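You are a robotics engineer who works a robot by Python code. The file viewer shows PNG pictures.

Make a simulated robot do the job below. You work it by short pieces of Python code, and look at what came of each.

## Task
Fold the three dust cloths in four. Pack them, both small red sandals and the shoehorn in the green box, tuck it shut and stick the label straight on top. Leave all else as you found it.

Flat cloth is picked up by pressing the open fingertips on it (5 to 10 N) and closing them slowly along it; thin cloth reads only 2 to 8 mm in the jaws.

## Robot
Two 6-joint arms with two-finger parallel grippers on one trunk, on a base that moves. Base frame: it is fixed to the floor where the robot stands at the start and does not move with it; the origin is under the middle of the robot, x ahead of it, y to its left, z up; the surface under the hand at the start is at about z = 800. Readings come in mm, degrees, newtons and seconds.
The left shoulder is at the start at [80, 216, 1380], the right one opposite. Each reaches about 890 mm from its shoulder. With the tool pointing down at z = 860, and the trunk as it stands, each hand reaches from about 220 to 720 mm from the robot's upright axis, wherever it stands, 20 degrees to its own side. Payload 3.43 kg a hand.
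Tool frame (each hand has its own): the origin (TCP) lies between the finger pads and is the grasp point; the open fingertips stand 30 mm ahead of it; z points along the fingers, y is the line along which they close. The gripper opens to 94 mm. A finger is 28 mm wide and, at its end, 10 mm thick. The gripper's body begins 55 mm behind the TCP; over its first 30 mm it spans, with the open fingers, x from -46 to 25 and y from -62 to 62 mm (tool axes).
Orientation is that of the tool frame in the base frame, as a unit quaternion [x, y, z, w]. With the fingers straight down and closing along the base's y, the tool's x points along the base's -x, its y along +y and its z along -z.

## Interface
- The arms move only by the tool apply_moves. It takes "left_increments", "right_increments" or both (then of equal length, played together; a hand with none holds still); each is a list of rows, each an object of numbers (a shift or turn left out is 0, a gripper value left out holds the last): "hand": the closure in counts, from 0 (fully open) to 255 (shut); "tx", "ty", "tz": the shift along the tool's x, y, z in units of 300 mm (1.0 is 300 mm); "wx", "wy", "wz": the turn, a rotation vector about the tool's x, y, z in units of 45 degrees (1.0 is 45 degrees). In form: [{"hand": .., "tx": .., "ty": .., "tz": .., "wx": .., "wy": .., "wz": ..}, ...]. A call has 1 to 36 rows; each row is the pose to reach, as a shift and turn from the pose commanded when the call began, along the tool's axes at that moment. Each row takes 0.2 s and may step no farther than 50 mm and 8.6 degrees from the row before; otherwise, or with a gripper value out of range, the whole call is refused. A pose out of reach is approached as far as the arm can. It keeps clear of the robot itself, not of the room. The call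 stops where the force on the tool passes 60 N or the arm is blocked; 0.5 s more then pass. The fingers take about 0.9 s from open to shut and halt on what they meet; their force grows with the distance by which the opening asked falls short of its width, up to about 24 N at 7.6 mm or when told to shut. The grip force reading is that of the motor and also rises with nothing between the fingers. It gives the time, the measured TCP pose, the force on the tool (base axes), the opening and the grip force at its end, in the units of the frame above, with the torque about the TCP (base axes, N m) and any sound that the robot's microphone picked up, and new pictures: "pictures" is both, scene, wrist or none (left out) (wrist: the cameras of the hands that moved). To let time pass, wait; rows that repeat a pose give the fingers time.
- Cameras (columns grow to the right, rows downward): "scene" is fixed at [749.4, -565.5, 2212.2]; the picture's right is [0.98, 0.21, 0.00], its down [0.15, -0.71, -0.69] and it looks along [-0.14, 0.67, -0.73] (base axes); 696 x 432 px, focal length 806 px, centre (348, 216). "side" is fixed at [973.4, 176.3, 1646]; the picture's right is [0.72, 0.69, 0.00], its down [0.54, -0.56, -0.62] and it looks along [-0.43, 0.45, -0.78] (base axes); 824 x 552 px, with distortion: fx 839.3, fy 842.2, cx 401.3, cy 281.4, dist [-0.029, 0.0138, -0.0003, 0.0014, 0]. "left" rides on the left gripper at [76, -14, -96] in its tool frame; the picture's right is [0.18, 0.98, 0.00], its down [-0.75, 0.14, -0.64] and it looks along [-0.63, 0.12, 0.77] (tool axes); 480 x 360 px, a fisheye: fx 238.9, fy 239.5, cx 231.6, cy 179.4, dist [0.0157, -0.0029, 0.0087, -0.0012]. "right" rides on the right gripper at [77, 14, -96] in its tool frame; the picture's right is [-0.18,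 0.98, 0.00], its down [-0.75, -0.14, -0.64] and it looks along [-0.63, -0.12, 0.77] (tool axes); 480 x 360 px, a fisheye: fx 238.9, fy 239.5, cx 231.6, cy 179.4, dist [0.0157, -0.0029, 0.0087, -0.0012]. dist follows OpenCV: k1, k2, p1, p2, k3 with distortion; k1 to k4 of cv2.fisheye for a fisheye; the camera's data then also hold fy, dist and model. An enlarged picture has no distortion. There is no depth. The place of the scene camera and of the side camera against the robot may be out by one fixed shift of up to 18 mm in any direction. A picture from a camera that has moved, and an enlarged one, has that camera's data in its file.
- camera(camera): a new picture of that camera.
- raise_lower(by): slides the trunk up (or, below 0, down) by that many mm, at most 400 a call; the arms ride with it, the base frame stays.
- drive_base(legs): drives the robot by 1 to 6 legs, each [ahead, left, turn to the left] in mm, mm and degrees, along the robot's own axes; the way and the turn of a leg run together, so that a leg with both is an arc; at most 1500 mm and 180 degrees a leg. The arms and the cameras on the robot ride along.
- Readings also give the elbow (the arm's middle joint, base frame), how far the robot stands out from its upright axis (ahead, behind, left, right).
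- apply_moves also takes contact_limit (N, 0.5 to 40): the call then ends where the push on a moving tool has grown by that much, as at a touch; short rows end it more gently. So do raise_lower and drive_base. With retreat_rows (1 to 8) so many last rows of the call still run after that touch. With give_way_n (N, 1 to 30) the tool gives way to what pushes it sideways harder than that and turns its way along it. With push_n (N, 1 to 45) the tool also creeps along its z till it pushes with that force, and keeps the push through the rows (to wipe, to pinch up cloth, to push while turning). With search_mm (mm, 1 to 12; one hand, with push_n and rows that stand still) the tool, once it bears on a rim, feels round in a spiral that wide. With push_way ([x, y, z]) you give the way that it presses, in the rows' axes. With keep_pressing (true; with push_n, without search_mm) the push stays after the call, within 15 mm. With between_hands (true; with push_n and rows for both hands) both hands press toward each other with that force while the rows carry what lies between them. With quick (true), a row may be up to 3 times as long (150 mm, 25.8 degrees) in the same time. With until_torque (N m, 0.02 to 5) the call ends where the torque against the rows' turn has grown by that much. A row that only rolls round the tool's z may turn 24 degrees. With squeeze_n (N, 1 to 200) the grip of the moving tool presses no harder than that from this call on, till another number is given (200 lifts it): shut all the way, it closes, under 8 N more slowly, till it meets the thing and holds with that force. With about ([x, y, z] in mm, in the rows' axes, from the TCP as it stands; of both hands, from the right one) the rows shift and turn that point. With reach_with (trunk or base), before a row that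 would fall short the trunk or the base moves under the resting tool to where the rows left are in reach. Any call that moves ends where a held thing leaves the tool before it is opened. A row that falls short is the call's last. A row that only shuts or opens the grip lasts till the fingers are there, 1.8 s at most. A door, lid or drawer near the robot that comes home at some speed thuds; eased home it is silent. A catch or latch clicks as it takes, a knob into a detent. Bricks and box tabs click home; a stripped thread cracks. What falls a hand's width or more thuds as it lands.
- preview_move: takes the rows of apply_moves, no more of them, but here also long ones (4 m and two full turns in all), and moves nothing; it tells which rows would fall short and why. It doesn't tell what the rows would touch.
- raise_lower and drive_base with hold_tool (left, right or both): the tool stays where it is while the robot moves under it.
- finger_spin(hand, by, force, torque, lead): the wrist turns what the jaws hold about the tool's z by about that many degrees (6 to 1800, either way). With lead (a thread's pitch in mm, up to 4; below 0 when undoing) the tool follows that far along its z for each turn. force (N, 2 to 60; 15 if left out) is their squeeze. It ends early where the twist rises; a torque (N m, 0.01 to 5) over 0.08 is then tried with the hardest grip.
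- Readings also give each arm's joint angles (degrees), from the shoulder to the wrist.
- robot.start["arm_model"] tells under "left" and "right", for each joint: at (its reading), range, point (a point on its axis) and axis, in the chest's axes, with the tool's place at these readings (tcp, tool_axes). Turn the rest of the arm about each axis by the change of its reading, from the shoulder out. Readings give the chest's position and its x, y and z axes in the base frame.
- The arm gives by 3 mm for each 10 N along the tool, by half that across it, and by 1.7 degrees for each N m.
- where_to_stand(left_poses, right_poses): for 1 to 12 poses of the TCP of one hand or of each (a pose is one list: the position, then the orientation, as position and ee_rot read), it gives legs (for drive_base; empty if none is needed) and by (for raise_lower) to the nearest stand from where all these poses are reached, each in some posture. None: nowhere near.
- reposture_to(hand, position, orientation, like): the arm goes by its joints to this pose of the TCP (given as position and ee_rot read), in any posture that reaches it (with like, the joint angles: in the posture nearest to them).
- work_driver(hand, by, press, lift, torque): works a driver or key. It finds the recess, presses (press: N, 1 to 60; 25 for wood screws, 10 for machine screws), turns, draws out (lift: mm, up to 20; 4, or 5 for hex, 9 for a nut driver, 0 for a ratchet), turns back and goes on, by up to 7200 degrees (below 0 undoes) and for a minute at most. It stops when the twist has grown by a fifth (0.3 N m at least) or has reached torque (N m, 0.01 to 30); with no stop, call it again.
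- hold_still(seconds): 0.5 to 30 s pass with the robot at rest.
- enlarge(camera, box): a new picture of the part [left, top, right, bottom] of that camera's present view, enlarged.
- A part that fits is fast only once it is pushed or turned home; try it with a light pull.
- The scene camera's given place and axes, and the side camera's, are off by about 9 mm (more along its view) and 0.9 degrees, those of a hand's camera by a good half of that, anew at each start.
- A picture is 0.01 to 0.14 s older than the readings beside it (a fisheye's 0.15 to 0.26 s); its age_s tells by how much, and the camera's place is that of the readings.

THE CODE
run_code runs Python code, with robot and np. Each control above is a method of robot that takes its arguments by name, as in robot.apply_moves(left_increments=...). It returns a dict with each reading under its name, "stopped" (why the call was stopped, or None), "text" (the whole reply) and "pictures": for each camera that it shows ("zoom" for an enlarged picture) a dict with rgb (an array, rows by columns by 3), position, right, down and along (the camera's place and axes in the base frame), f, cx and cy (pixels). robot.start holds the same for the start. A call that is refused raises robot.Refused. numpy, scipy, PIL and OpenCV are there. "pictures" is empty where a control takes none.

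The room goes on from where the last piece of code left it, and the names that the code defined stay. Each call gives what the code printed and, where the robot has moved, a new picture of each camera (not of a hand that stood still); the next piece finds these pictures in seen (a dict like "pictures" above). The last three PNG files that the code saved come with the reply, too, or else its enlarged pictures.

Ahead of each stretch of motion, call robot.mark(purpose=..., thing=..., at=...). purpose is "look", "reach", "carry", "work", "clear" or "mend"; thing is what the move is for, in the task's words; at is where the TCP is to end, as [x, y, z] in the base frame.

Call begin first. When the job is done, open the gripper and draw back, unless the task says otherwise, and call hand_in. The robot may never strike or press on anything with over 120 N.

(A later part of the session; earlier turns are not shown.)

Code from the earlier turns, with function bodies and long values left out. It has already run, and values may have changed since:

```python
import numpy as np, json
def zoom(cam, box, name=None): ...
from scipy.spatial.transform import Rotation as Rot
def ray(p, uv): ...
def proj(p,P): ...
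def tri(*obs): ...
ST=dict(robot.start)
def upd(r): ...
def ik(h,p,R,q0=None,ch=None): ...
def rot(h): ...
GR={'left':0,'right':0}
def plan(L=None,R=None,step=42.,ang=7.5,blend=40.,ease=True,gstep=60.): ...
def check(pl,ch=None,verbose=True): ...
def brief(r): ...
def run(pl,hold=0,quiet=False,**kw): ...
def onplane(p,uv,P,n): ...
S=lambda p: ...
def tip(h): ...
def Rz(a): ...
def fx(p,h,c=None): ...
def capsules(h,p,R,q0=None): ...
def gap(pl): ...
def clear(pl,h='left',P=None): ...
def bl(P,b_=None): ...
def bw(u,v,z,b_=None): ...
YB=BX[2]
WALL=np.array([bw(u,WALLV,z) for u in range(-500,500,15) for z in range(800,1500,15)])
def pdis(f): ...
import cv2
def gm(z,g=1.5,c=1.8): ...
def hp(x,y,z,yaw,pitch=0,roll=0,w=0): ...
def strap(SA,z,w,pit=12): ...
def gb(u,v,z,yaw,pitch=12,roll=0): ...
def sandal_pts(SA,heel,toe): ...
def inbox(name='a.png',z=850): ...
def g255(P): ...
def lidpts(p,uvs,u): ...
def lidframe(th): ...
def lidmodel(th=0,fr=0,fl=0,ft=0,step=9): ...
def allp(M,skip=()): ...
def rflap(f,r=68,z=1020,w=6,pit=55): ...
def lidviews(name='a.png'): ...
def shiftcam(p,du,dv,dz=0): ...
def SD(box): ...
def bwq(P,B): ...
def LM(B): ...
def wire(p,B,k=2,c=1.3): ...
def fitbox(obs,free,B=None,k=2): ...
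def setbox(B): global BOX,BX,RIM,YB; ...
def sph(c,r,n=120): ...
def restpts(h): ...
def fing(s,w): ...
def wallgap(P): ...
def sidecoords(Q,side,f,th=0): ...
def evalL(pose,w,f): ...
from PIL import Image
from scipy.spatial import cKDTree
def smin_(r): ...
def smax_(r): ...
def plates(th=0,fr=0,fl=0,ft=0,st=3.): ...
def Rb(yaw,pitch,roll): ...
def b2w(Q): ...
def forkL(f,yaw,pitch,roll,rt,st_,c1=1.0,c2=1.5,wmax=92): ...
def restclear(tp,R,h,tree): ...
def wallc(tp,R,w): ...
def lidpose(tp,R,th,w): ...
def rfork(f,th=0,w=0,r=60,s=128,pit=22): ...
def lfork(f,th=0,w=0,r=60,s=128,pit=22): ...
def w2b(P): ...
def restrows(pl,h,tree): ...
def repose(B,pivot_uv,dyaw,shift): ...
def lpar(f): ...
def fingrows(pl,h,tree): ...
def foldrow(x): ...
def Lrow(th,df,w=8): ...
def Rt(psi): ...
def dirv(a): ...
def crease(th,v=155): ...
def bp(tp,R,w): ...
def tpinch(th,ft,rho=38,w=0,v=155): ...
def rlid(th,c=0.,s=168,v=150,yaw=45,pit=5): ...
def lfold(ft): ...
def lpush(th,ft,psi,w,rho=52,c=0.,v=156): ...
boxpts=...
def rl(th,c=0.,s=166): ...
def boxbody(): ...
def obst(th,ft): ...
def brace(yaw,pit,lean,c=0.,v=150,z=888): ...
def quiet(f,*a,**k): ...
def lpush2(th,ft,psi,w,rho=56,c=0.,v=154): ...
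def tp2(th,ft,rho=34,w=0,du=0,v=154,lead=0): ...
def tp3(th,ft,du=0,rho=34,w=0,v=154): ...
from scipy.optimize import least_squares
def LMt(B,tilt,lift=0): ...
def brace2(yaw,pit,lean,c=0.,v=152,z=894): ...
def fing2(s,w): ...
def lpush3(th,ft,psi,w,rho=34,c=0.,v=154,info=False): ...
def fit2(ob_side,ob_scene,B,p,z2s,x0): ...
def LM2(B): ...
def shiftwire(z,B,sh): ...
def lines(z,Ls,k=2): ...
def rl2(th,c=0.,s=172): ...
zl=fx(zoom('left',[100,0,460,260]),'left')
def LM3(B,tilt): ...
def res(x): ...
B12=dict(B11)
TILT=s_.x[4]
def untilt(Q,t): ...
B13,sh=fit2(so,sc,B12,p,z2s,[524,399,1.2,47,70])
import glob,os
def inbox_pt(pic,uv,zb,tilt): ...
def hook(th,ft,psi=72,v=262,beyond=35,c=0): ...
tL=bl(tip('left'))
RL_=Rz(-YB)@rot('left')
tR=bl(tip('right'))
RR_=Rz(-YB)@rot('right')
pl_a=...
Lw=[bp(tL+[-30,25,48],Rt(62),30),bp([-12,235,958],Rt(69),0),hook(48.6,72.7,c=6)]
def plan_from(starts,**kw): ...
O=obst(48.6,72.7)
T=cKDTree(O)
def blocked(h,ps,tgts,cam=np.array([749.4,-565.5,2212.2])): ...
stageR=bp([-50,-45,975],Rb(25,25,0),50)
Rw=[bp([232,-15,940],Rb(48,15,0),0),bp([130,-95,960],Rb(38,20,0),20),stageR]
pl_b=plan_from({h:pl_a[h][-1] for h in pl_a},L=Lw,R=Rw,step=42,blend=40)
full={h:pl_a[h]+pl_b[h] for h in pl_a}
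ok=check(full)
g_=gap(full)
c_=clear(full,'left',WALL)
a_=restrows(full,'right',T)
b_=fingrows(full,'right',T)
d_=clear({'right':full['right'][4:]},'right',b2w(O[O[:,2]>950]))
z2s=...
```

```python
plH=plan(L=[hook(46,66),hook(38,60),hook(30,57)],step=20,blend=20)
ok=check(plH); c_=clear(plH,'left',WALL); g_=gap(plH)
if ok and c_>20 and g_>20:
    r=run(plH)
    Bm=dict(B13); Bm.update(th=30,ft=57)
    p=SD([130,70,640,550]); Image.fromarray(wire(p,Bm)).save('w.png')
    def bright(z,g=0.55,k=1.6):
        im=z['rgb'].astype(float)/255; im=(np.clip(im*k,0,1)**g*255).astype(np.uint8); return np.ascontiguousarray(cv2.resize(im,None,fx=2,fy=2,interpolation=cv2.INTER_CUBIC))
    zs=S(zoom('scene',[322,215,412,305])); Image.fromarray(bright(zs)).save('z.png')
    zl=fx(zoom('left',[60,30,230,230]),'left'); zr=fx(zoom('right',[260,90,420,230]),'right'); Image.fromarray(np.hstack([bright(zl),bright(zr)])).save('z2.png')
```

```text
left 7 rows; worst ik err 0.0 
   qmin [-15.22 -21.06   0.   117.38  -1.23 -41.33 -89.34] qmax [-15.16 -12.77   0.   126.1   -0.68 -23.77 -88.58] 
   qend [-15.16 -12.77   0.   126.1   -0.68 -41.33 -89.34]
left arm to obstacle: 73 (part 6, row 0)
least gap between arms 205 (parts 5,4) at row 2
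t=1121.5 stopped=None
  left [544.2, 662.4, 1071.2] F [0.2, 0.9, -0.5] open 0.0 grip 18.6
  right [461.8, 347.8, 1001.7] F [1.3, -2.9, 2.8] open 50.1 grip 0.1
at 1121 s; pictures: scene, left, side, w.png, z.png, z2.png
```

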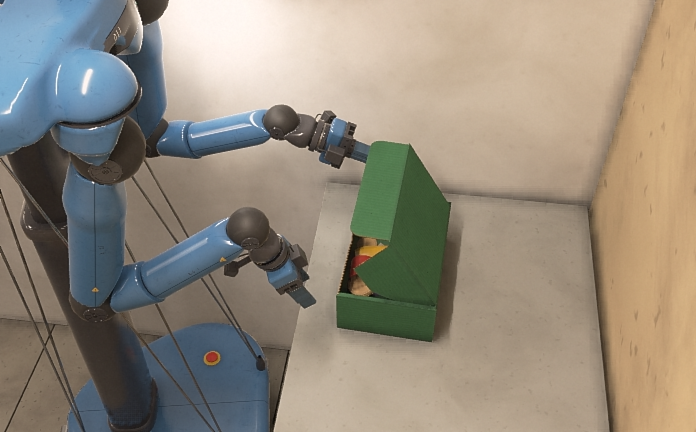

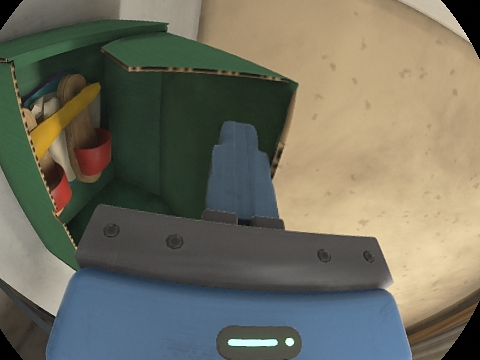

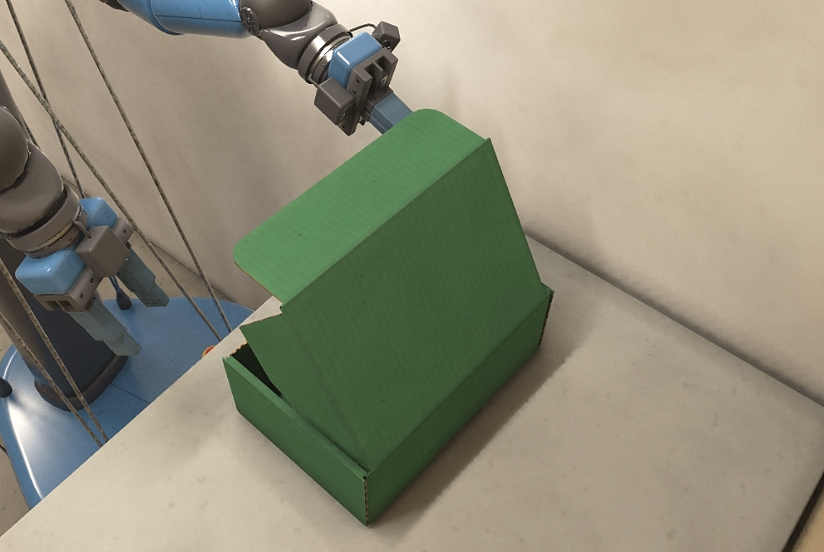

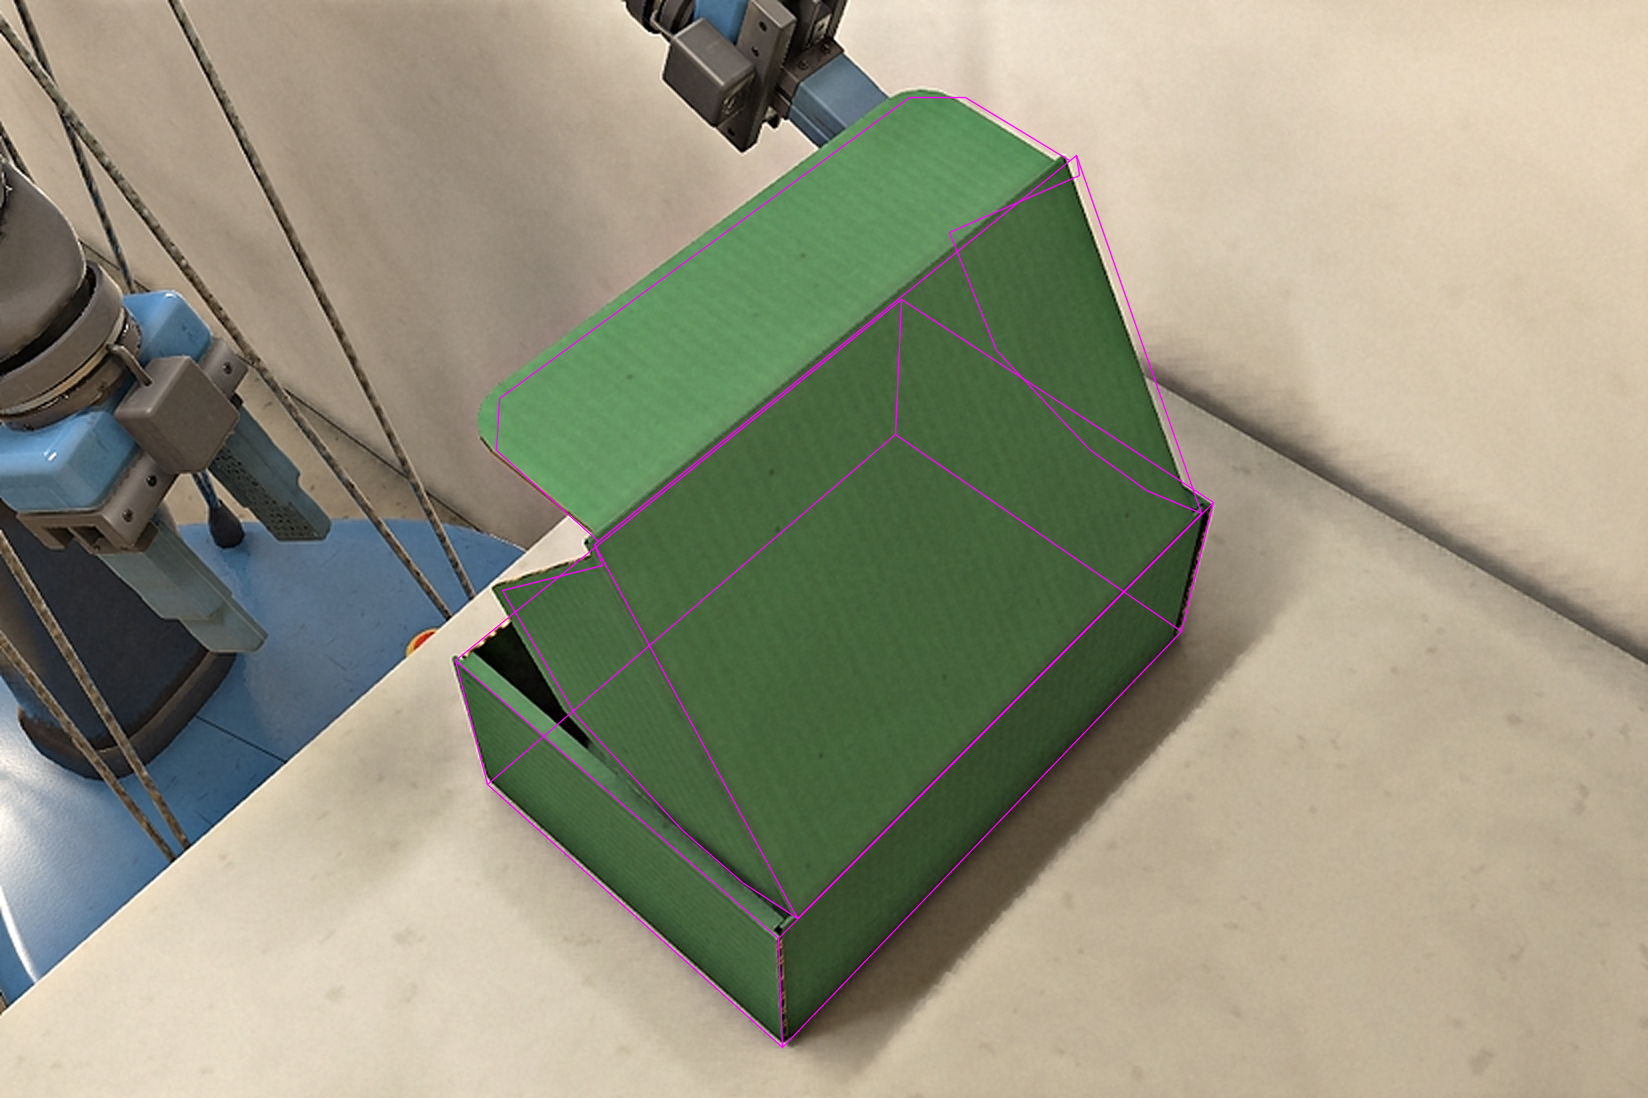

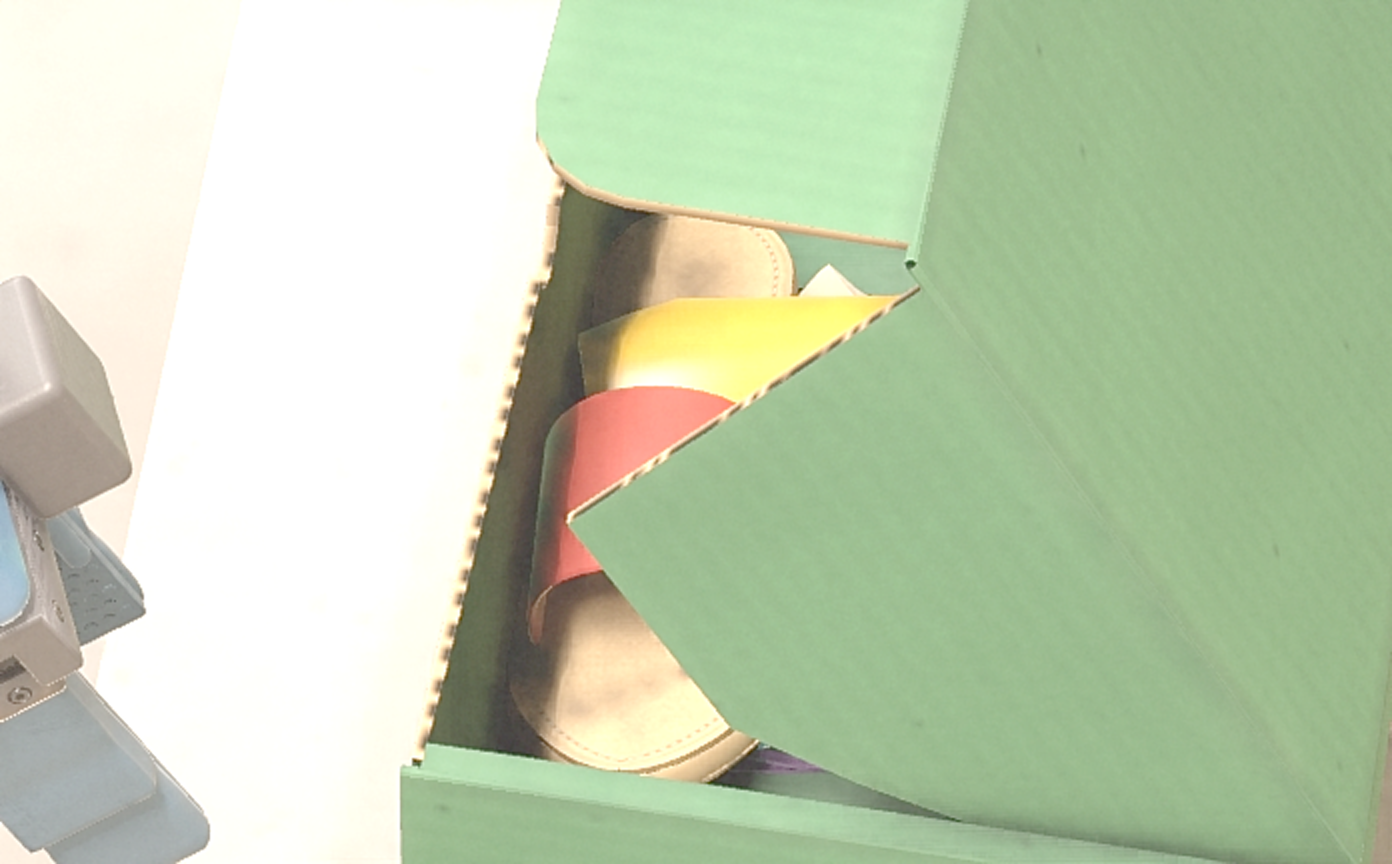

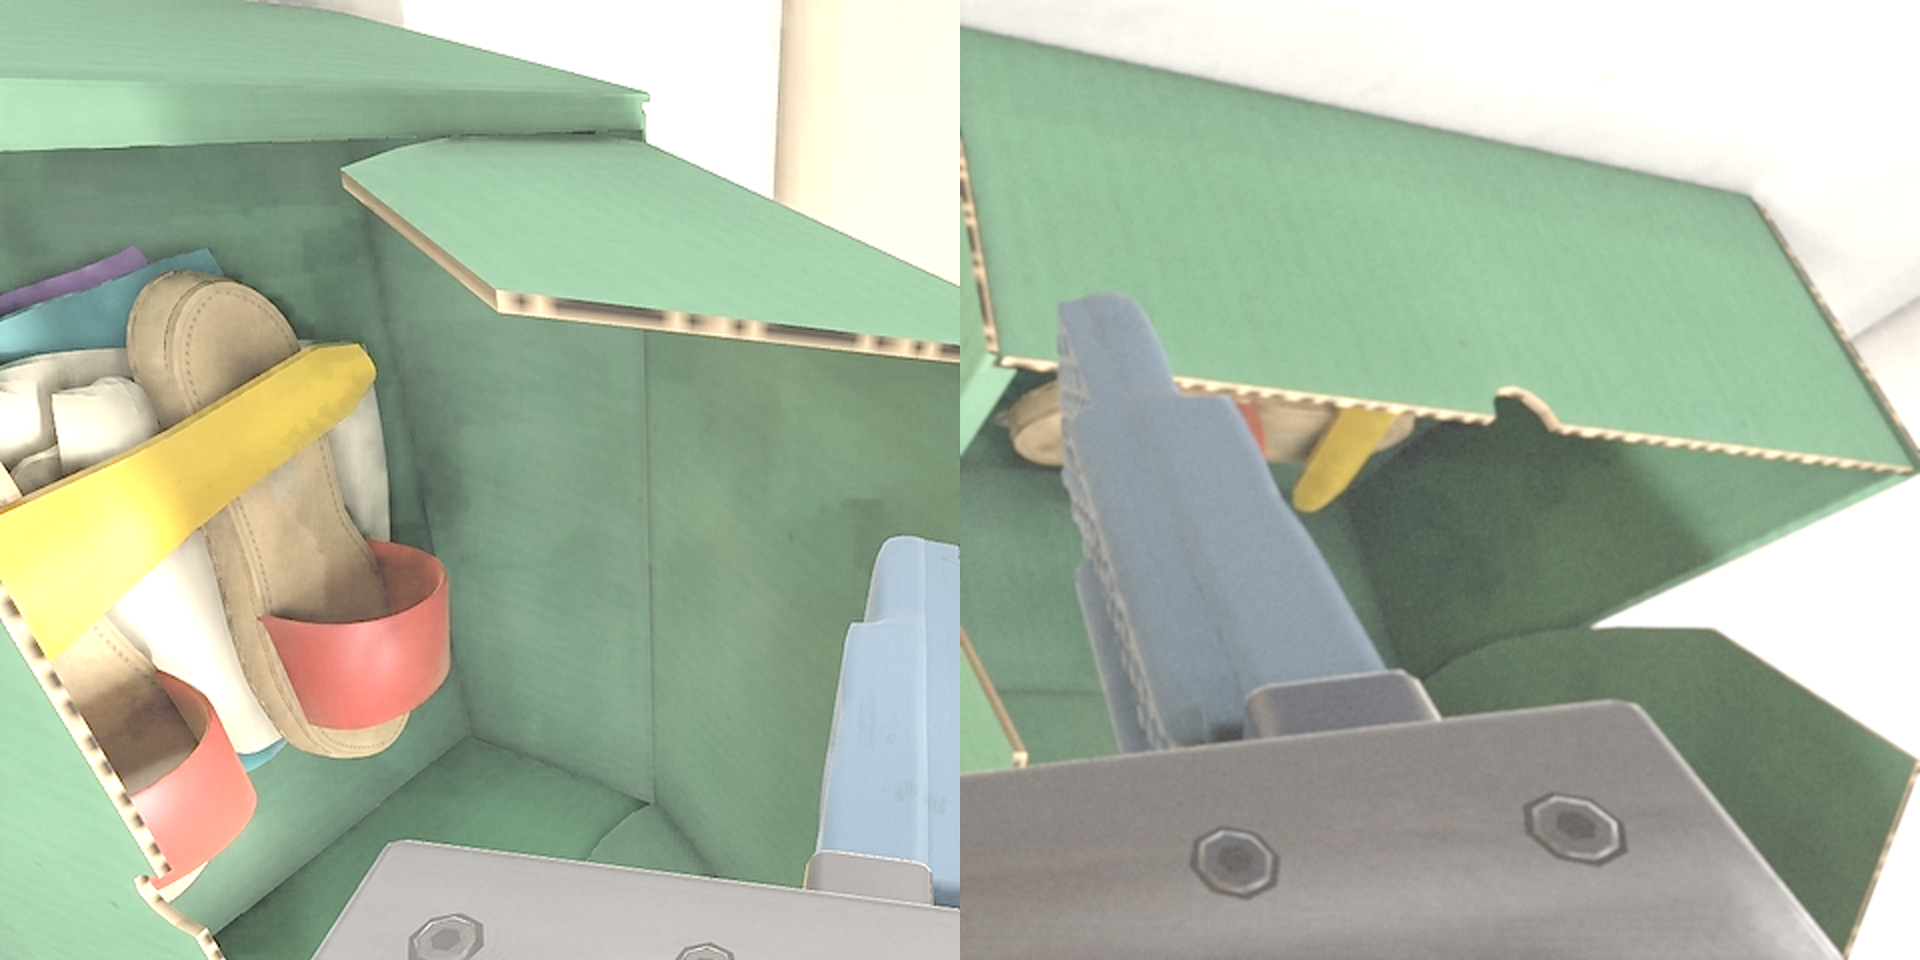

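```python
pdis(tri)
zs2=dict(zs); k=zs['f']/z2s['f']; zs2['cx']+=sh[0]/2*k; zs2['cy']+=sh[1]/2*k
def triB(*obs):
    A=np.zeros((3,3)); b=np.zeros(3); R_=[]
    for pic,uv in obs:
        o,d=ray(pic,np.array(uv)/2); M=np.eye(3)-np.outer(d,d); A+=M; b+=M@o; R_.append((o,M))
    P=np.linalg.solve(A,b); return bl(P).round(1),round(max(np.linalg.norm(M@(P-o)) for o,M in R_),1)
print('horn tip',triB((zl,(370,358)),(zr,(345,510))))
print('right flap corner',triB((zs2,(568,519)),(zr,(58,765))))
print('notch',triB((zl,(165,877)),(zr,(598,430)),(zs2,(545,232))))
for nm,uv in (('horn corner',(580,335)),('horn end 2',(586,395)),('horn kink',(680,298)),('heel left',(595,290)),('strap left top',(545,440)),('strap left low',(528,615)),('toe left',(510,680)),('toe',(620,773)),('rim in',(497,480)),('heel right',(793,270))):
    print(nm,[inbox_pt(zs2,np.array(uv)/2,z_,0)[:2].tolist() for z_ in (825,835,845,855,865,913)])
for nm,uv in (('purple corner',(135,247)),('teal corner',(212,250)),('cream corner',(305,340)),('cream edge',(388,520)),('cream toe side',(250,750)),('rear heel',(200,272)),('rear toe',(345,757)),('horn rim a',(0,512)),('horn rim b',(55,660))):
    print(nm,[inbox_pt(zl,np.array(uv)/2,z_,0)[:2].tolist() for z_ in (805,815,825,835,845,855)])
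```

```text
tri (*obs)
np .zeros (3, 3) call1 =>A;
 np .zeros 3 call1 =>b;
 build_list:0 =>rs;
 obs get_iter for_iter:to L2 unpack_sequence:2 =>p, uv;
 ray p, uv call2 unpack_sequence:2 =>o, d;
 np .eye 3 call1 np .outer d, d call2 <-> =>M, A;
 M <+=> =>A, b;
 M, o <@> <+=> =>b, rs;
 .append o, M build_tuple:2 call1 pop_top jump_backward:to L1 end_for pop_top np .linalg .solve A, b call2 =>X;
 X np .array rs get_iter o M swap:3 build_list:0 swap:2 get_iter for_iter:to L4 unpack_sequence:2 =>o, M;
 np .linalg .norm M, X o <-> <@> call1 list_append:2 jump_backward:to L3 end_for pop_top swap:3 =>M;
 =>o;
 call1 build_tuple:2 return_value swap:2 pop_top swap:3 =>M;
 =>o;
 reraise:0

horn tip (array([151.2, 229. , 845.1]), np.float64(0.1))
right flap corner (array([ 32.9,   9.1, 996.5]), np.float64(3.5))
notch (array([  0.1, 162.2, 912. ]), np.float64(6.6))
horn corner [[0.0, 199.0], [2.0, 190.0], [4.0, 182.0], [5.0, 173.0], [7.0, 165.0], [14.0, 124.0]]
horn end 2 [[5.0, 181.0], [7.0, 172.0], [8.0, 164.0], [10.0, 156.0], [11.0, 147.0], [19.0, 107.0]]
horn kink [[22.0, 214.0], [23.0, 206.0], [24.0, 197.0], [26.0, 189.0], [27.0, 180.0], [34.0, 139.0]]
heel left [[1.0, 213.0], [3.0, 205.0], [5.0, 196.0], [6.0, 187.0], [8.0, 179.0], [15.0, 138.0]]
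strap left top [[-2.0, 165.0], [-0.0, 157.0], [1.0, 149.0], [3.0, 141.0], [5.0, 133.0], [12.0, 93.0]]
strap left low [[4.0, 114.0], [6.0, 106.0], [7.0, 98.0], [9.0, 90.0], [10.0, 82.0], [18.0, 44.0]]
toe left [[4.0, 94.0], [5.0, 87.0], [7.0, 79.0], [8.0, 71.0], [10.0, 63.0], [17.0, 26.0]]
toe [[33.0, 73.0], [34.0, 65.0], [36.0, 58.0], [37.0, 50.0], [38.0, 43.0], [45.0, 6.0]]
rim in [[-10.0, 152.0], [-9.0, 143.0], [-7.0, 135.0], [-5.0, 127.0], [-4.0, 119.0], [4.0, 80.0]]
heel right [[47.0, 228.0], [48.0, 219.0], [49.0, 211.0], [50.0, 202.0], [51.0, 193.0], [57.0, 152.0]]
purple corner [[118.0, 256.0], [112.0, 259.0], [105.0, 262.0], [98.0, 265.0], [91.0, 268.0], [84.0, 271.0]]
teal corner [[140.0, 252.0], [133.0, 256.0], [125.0, 259.0], [117.0, 262.0], [110.0, 265.0], [102.0, 268.0]]
cream corner [[163.0, 222.0], [155.0, 226.0], [146.0, 230.0], [138.0, 235.0], [130.0, 239.0], [121.0, 243.0]]
cream edge [[179.0, 147.0], [170.0, 154.0], [161.0, 161.0], [152.0, 168.0], [143.0, 175.0], [134.0, 181.0]]
cream toe side [[93.0, 84.0], [87.0, 93.0], [81.0, 102.0], [75.0, 112.0], [69.0, 121.0], [63.0, 130.0]]
rear heel [[134.0, 247.0], [127.0, 250.0], [120.0, 254.0], [112.0, 257.0], [105.0, 260.0], [97.0, 264.0]]
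rear toe [[128.0, 53.0], [121.0, 63.0], [114.0, 73.0], [107.0, 83.0], [100.0, 93.0], [92.0, 104.0]]
horn rim a [[59.0, 198.0], [54.0, 203.0], [49.0, 208.0], [44.0, 213.0], [40.0, 218.0], [35.0, 223.0]]
horn rim b [[52.0, 152.0], [48.0, 159.0], [43.0, 166.0], [39.0, 172.0], [34.0, 179.0], [30.0, 186.0]]
at 1121 s; pictures: none, as the robot has not moved
```

```python
print('far edge top',triB((zs2,(660,386)),(zl,(200,700))))
for nm,uv in (('far top',(660,386)),('near top',(603,572)),('near leg',(535,640))): print(nm,[inbox_pt(zs2,np.array(uv)/2,z_,0)[:2].tolist() for z_ in (840,865,872,878,884)])
for nm,uv in (('far top',(205,705)),('near top',(255,800)),('far back leg',(153,672)),('rear strap front leg far',(258,618)),('rear strap front leg near',(305,722))): print(nm,[inbox_pt(zl,np.array(uv)/2,z_,0)[:2].tolist() for z_ in (838,865,872,878,884)])
so=[('brb',(785,1045)),('blb',(1178,634)),('blt',(1210,508)),('brt',(778,935)),('frb',(489,783)),('frt',(452,659)),('Rc',(586,542)),('Lc',(1065,158)),('TRs',(487,446))]
def res(x):
    B_=dict(B13); B_.update(th=x[0],ft=x[1]); m=LM2(B_); return np.concatenate([proj(p,m[k])*2-np.array(uv) for k,uv in so[-3:]])
s_=least_squares(res,[30,57]); print('th,ft',s_.x.round(1)); TH,FT=s_.x
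O=obst(TH,FT); T=cKDTree(np.vstack([O,boxpts]))
for u_,z_,pit in ((46,865,22),(46,865,25),(49,865,25),(59,868,25),(62,868,25),(62,868,28)):
    ps=bp([u_,118,z_],Rb(0,pit,0),66); one={'right':[ps]}
    print(u_,z_,pit,'body',restrows(one,'right',T),'fingers',fingrows(one,'right',T),'arm',round(quiet(clear,one,'right',b2w(O[O[:,2]>980]))),'gap',round(quiet(gap,one)),ik('right',ps[0],ps[1])[0].round())
```

```text
far edge top (array([ 38.1, 160.1, 864.8]), np.float64(12.3))
far top [[24.0, 174.0], [27.0, 153.0], [28.0, 147.0], [29.0, 142.0], [30.0, 137.0]]
near top [[21.0, 117.0], [24.0, 97.0], [25.0, 92.0], [26.0, 87.0], [27.0, 82.0]]
near leg [[9.0, 95.0], [13.0, 75.0], [14.0, 70.0], [15.0, 65.0], [16.0, 61.0]]
far top [[66.0, 139.0], [51.0, 161.0], [47.0, 167.0], [44.0, 171.0], [40.0, 176.0]]
near top [[68.0, 94.0], [53.0, 121.0], [49.0, 128.0], [45.0, 134.0], [42.0, 140.0]]
far back leg [[57.0, 158.0], [43.0, 178.0], [39.0, 183.0], [36.0, 187.0], [33.0, 192.0]]
rear strap front leg far [[92.0, 158.0], [74.0, 178.0], [69.0, 183.0], [65.0, 187.0], [61.0, 192.0]]
rear strap front leg near [[95.0, 112.0], [76.0, 136.0], [71.0, 143.0], [67.0, 148.0], [63.0, 154.0]]
th,ft [31.1 56.7]
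46 865 22 body [13.] fingers [6.] arm 15 gap 40 [-29.   6.   0.  97. -15. -87.  43.]
46 865 25 body [20.] fingers [3.] arm 26 gap 40 [-30.   4.   0.  98. -18. -85.  44.]
49 865 25 body [19.] fingers [6.] arm 23 gap 40 [-30.   5.   0.  98. -17. -84.  44.]
59 868 25 body [11.] fingers [16.] arm 13 gap 40 [-29.   6.   0.  97. -17. -84.  43.]
62 868 25 body [9.] fingers [19.] arm 10 gap 40 [-29.   6.   0.  97. -17. -84.  42.]
62 868 28 body [17.] fingers [15.] arm 22 gap 40 [-30.   5.   0.  97. -19. -82.  44.]
at 1121 s; pictures: none, as the robot has not moved
```

```python
pre=bp([30,124,912],Rb(0,25,0),78)
plR=plan(R=[bp([-22,70,965],Rb(8,27,0),70),bp([12,120,945],Rb(0,26,0),78),pre],step=34,blend=30)
ok=check(plR); g_=gap(plR); a_=restrows(plR,'right',T); b_=fingrows(plR,'right',T); print(a_,b_)
if ok and g_>20 and a_.min()>15 and b_.min()>7:
    robot.mark(purpose='mend',thing='front red sandal, slid against the front wall',at=[float(x) for x in bp([48,124,866],Rb(0,25,0),78)[0]])
    r=run(plR)
    zr=fx(zoom('right',[90,0,390,220]),'right'); Image.fromarray(bright(zr,0.7,1.3)).save('z.png')
```

```text
right 8 rows; worst ik err 0.0 
   qmin [-34.46 -19.51   0.   106.47 -19.32 -99.46   1.25] qmax [ -9.32   4.5    0.   141.42  -0.1  -93.33  43.64] 
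   qend [-32.86   4.5    0.   106.47 -18.21 -93.33  43.64]
least gap between arms 23 (parts 5,3) at row 6
[70. 54. 43. 40. 32. 23. 19. 25.] [79. 64. 50. 43. 41. 27.  9.  9.]
t=1123.6 stopped=None
  left [544.3, 662.0, 1070.9] F [1.3, 0.9, 0.4] open 0.0 grip 18.6
  right [538.9, 524.5, 937.7] F [0.0, -0.4, 1.5] open 77.1 grip 0.0
at 1124 s; pictures: scene, right, side, z.png
```

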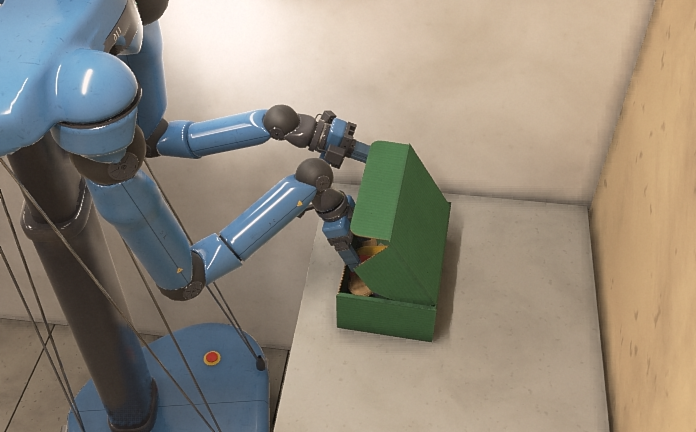

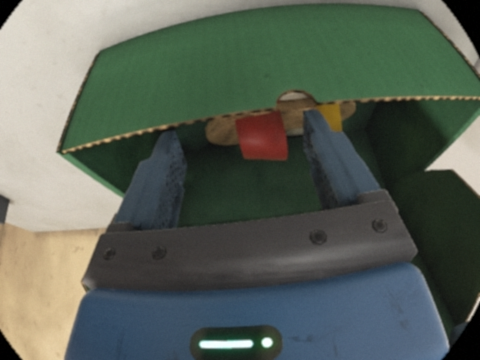

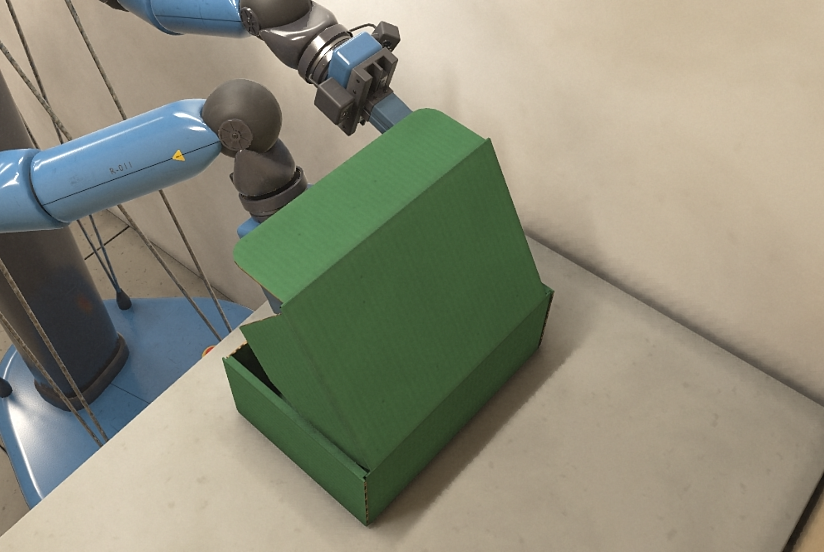

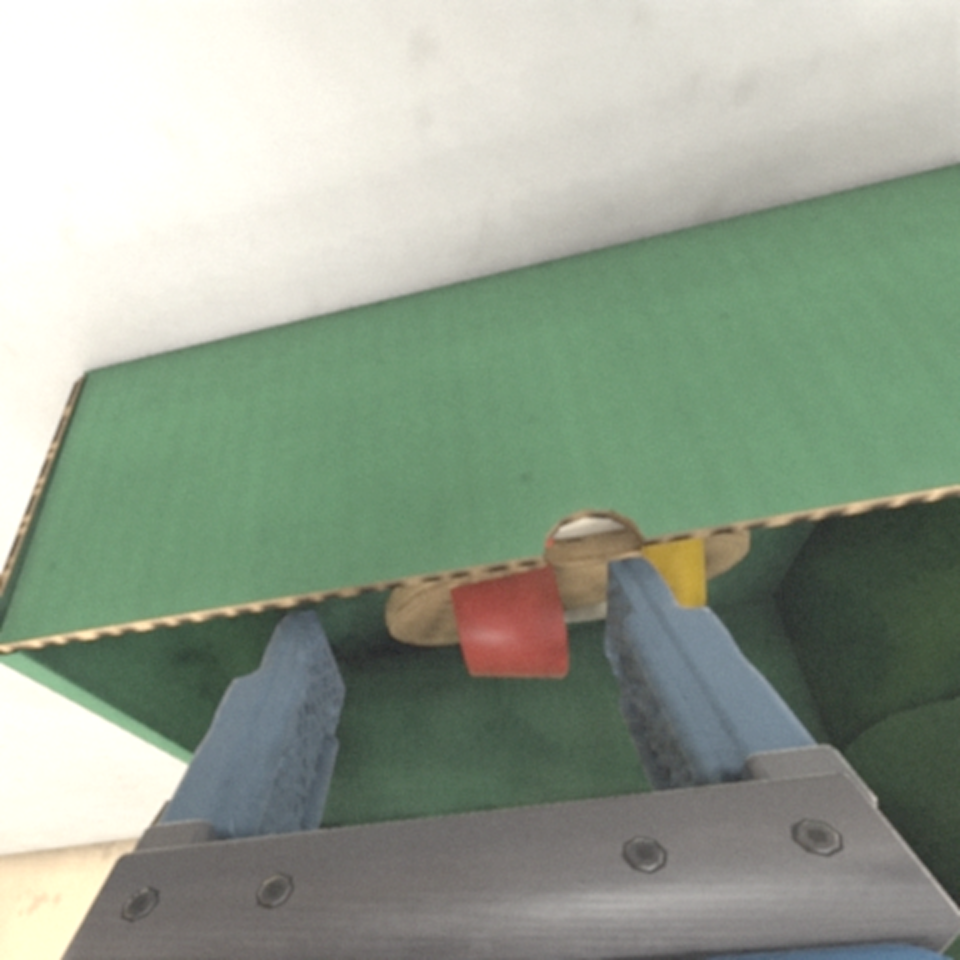

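```python
print('rear strap far top',triB((zr,(568,672)),(zl,(443,565)))); print('rear strap near top',triB((zr,(470,675)),(zl,(448,675))))
print('rear strap front leg far',triB((zr,(548,540)),(zl,(258,618))),'toe',triB((zr,(387,610)),(zl,(350,757))),'heel',triB((zr,(749,545)),(zl,(230,280))))
zl2=fx(zoom('left',[10,110,150,260]),'left'); zs3=S(zoom('scene',[330,235,400,305]))
k=zs3['f']/z2s['f']; zs3['cx']+=sh[0]/2*k; zs3['cy']+=sh[1]/2*k
def pads(im,pic,tp,R,w):
    for s in (1,-1):
        c=[tp+R@np.array([x,s*w/2,z]) for x,z in ((-14,0),(14,0),(14,-22),(-14,-22))]
        cv2.polylines(im,[np.array([proj(pic,b2w(q)[0])*2 for q in c]).astype(np.int32)],True,(0,0,255),1,cv2.LINE_AA)
    return im
g=np.array([48,124,866.]); Rg=Rb(0,25,0)
a=pads(bright(zl2,0.7,1.3),zl2,g,Rg,77); b=pads(bright(zs3,0.7,1.3),zs3,g,Rg,77)
Image.fromarray(a).save('z.png'); Image.fromarray(b).save('z2.png')
```

```text
rear strap far top (array([139.3, 166.7, 869.1]), np.float64(0.6))
rear strap near top (array([134.7, 118.8, 865.5]), np.float64(0.6))
rear strap front leg far (array([ 88.1, 160.3, 835.9]), np.float64(4.7)) toe (array([106.9,  84.4, 838.2]), np.float64(0.5)) heel (array([118.9, 254.5, 830.3]), np.float64(3.9))
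at 1124 s; pictures: z.png, z2.png
```

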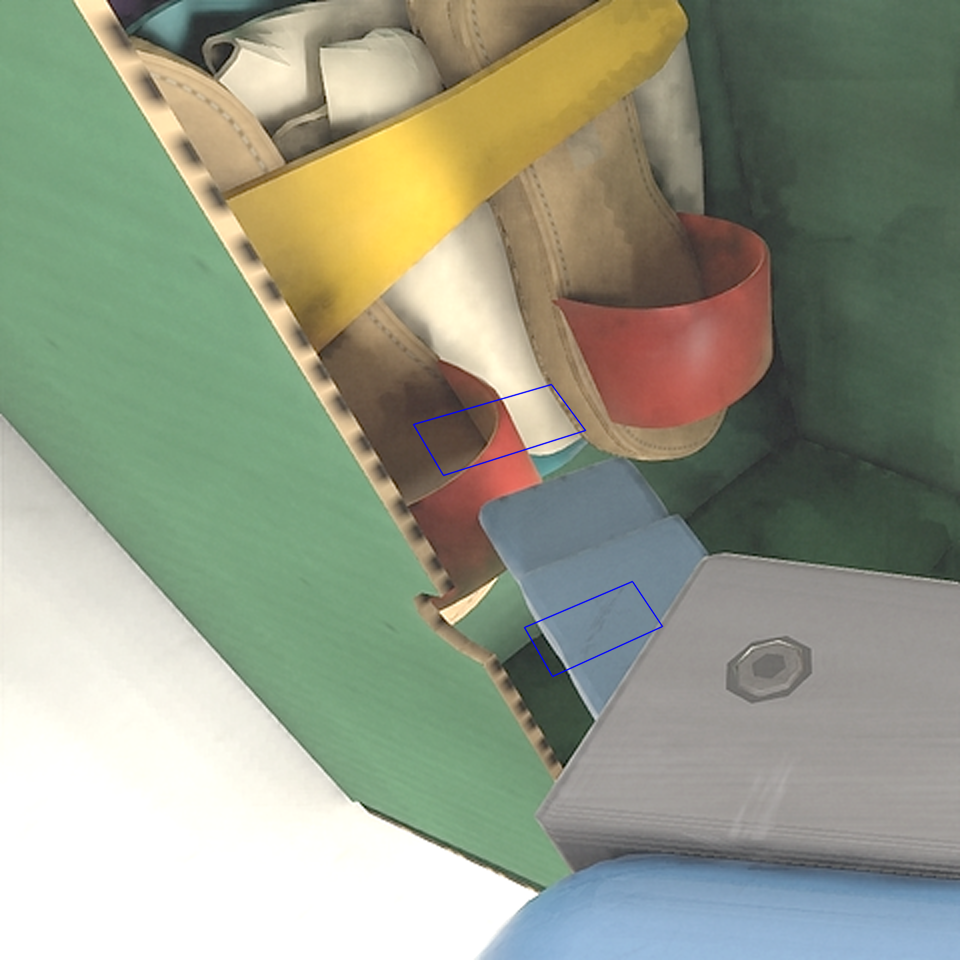

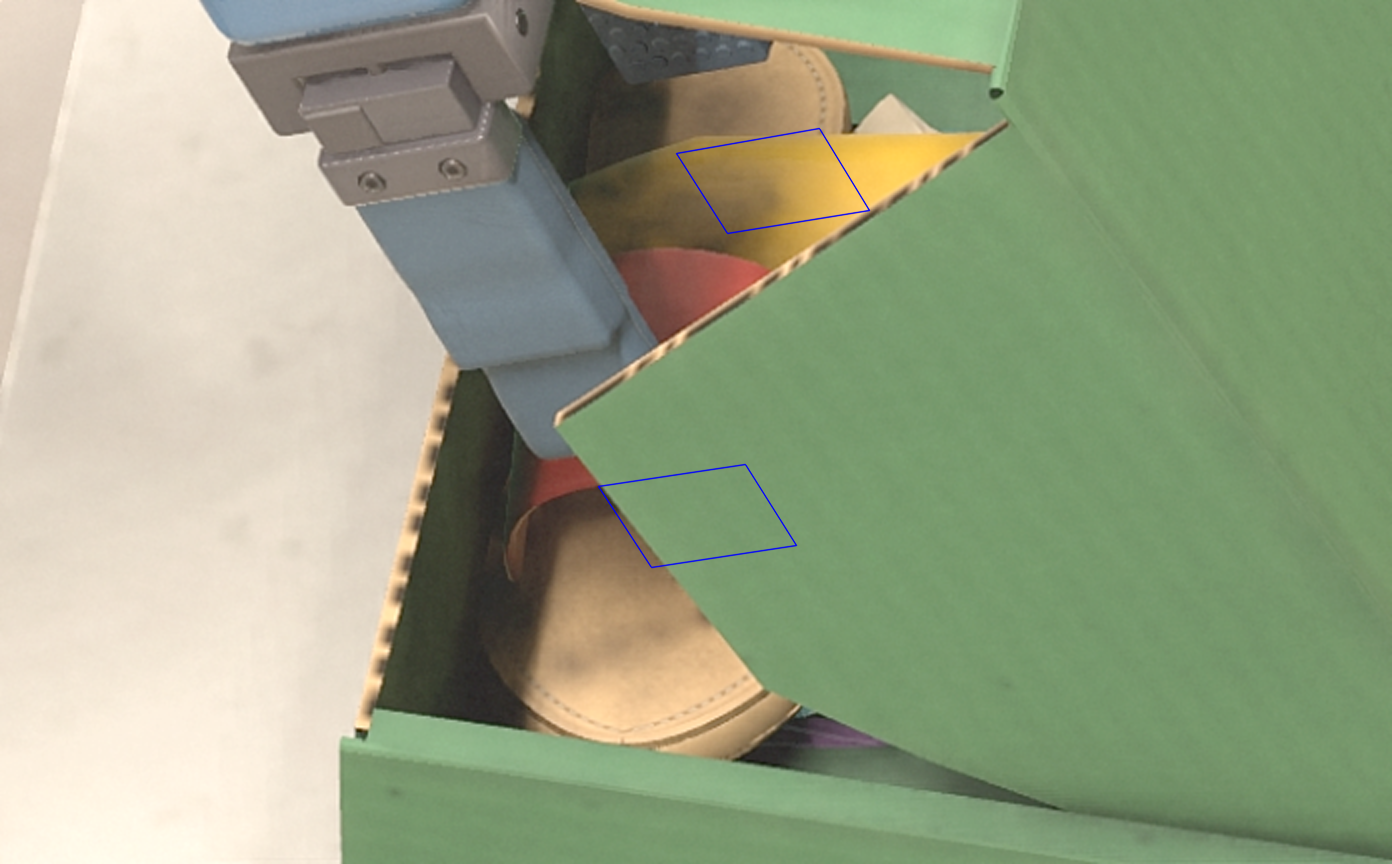

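```python
Rg=Rb(0,25,0); g=np.array([54,124,857.])
plR=plan(R=[bp(g,Rg,76)],step=22)
a_=restrows(plR,'right',T); b_=fingrows(plR,'right',T); print(a_,b_)
assert check(plR,verbose=False) and a_.min()>6 and b_.min()>5
r=run(plR,quiet=True)
r=upd(robot.apply_moves(right_increments=[{'hand':255}],squeeze_n=12)); GR['right']=255; brief(r)
zs3=S(zoom('scene',[330,235,400,305])); Image.fromarray(bright(zs3,0.7,1.3)).save('z2.png')
zl2=fx(zoom('left',[10,80,150,230]),'left'); Image.fromarray(bright(zl2,0.7,1.3)).save('z.png')
```

```text
[23. 24. 19. 10.] [8. 7. 7. 7.]
t=1126.7 stopped=None
  left [544.3, 662.2, 1070.8] F [1.3, 0.9, 0.5] open 0.0 grip 19.1
  right [562.2, 524.3, 884.5] F [-0.6, 0.3, 0.5] open 44.4 grip 11.7
at 1127 s; pictures: scene, right, side, z2.png, z.png
```

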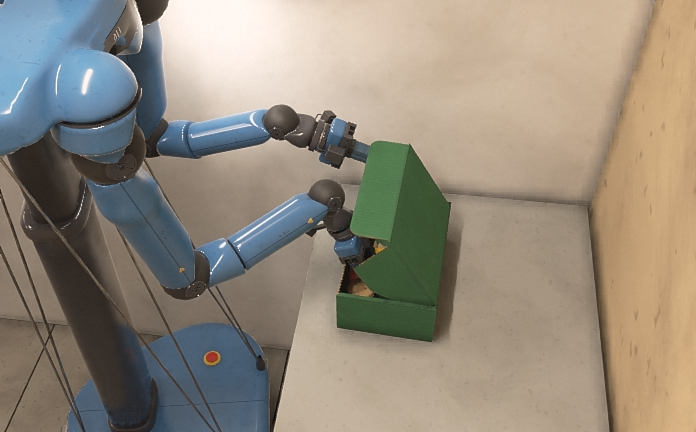

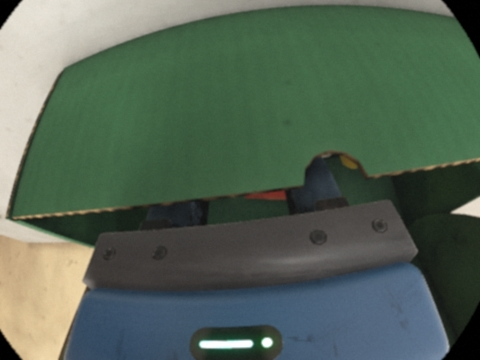

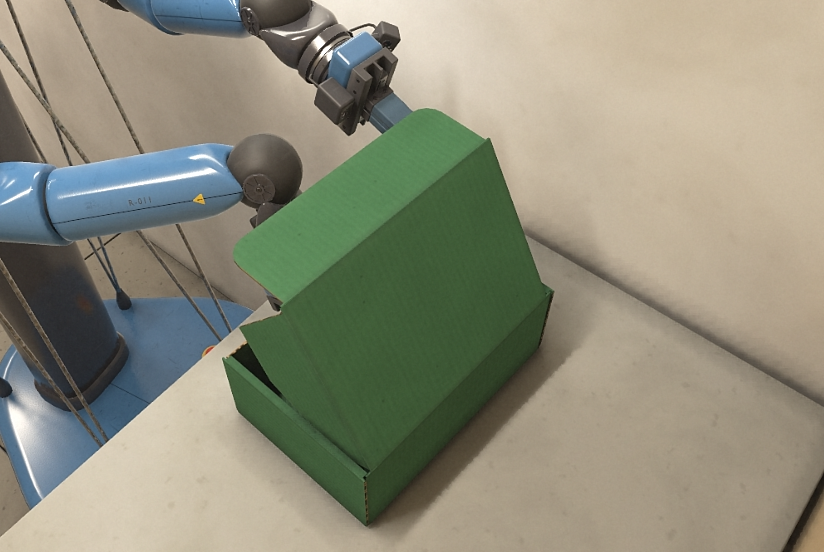

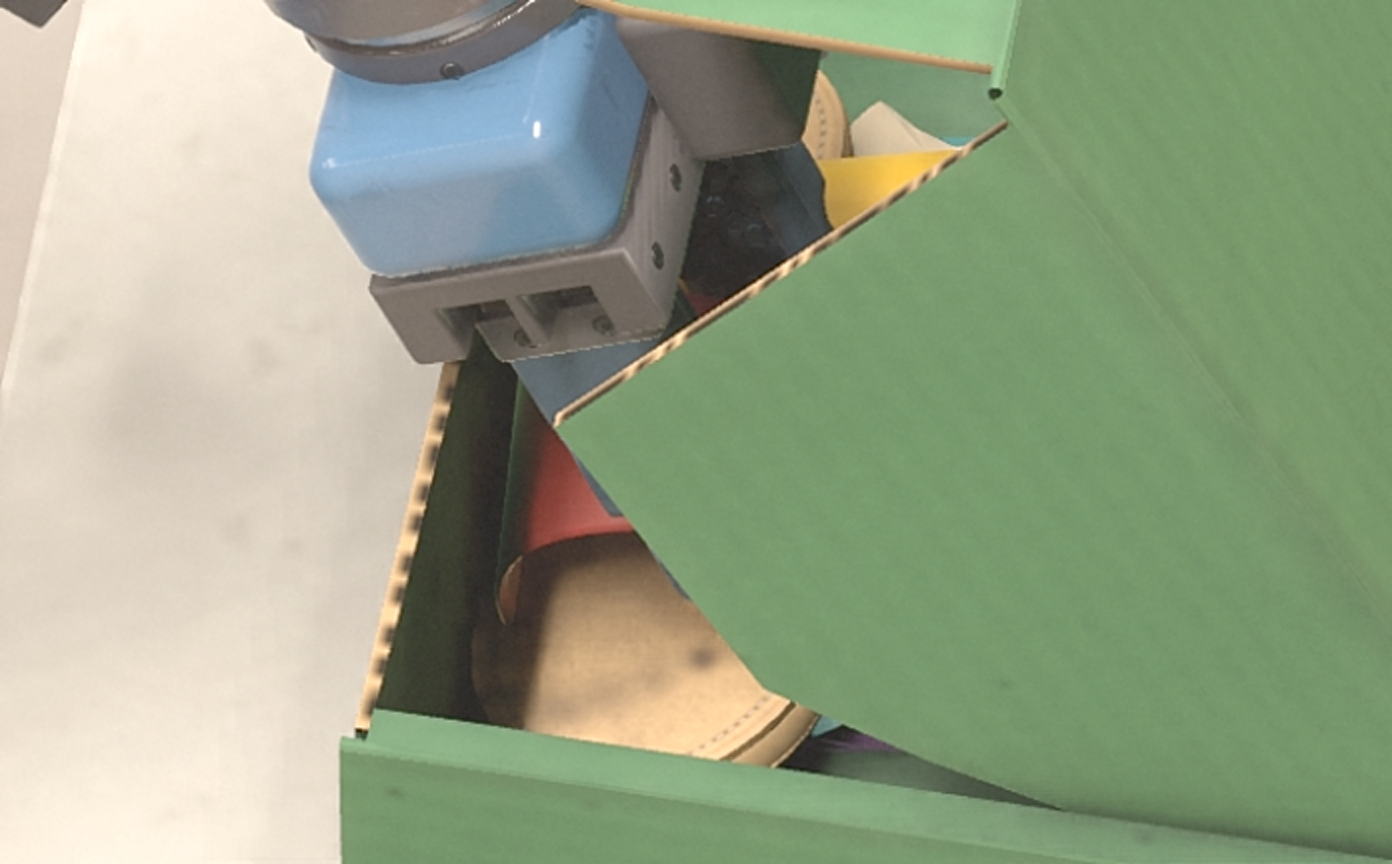

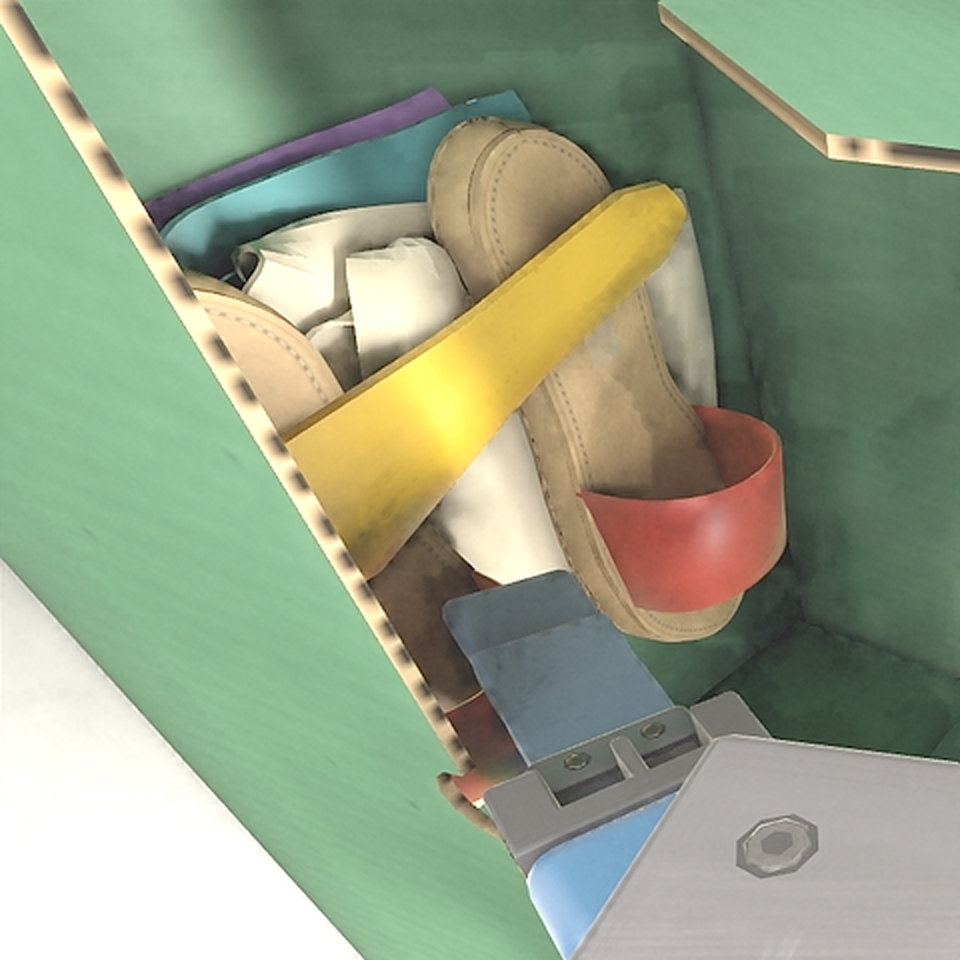

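```python
t0=bl(tip('right'))
plR=plan(R=[bp(t0+[2,1,5],Rb(0,25.5,0),0),bp(t0+[12,5,5],Rb(0,26.7,0),0),bp(t0+[14,6,0.5],Rb(0,27,0),0)],step=5,blend=3)
a_=restrows(plR,'right',T); print(a_)
assert check(plR,verbose=False) and a_.min()>2
robot.mark(purpose='mend',thing='front red sandal and shoehorn, moved clear of the tuck flap slot',at=[float(x) for x in plR['right'][-1][0]])
r=run(plR)
zs3=S(zoom('scene',[330,235,400,305])); Image.fromarray(bright(zs3,0.7,1.3)).save('z2.png')
zl3=fx(zoom('left',[10,80,150,230]),'left'); Image.fromarray(bright(zl3,0.7,1.3)).save('z.png')
```

```text
[12. 13. 13. 11.  9.]
t=1128.2 stopped=None
  left [544.2, 662.0, 1070.9] F [1.3, 0.9, 0.4] open 0.0 grip 19.4
  right [575.2, 530.2, 884.9] F [-0.2, -1.3, 1.1] open 44.4 grip 11.5
at 1128 s; pictures: scene, right, side, z2.png, z.png
```

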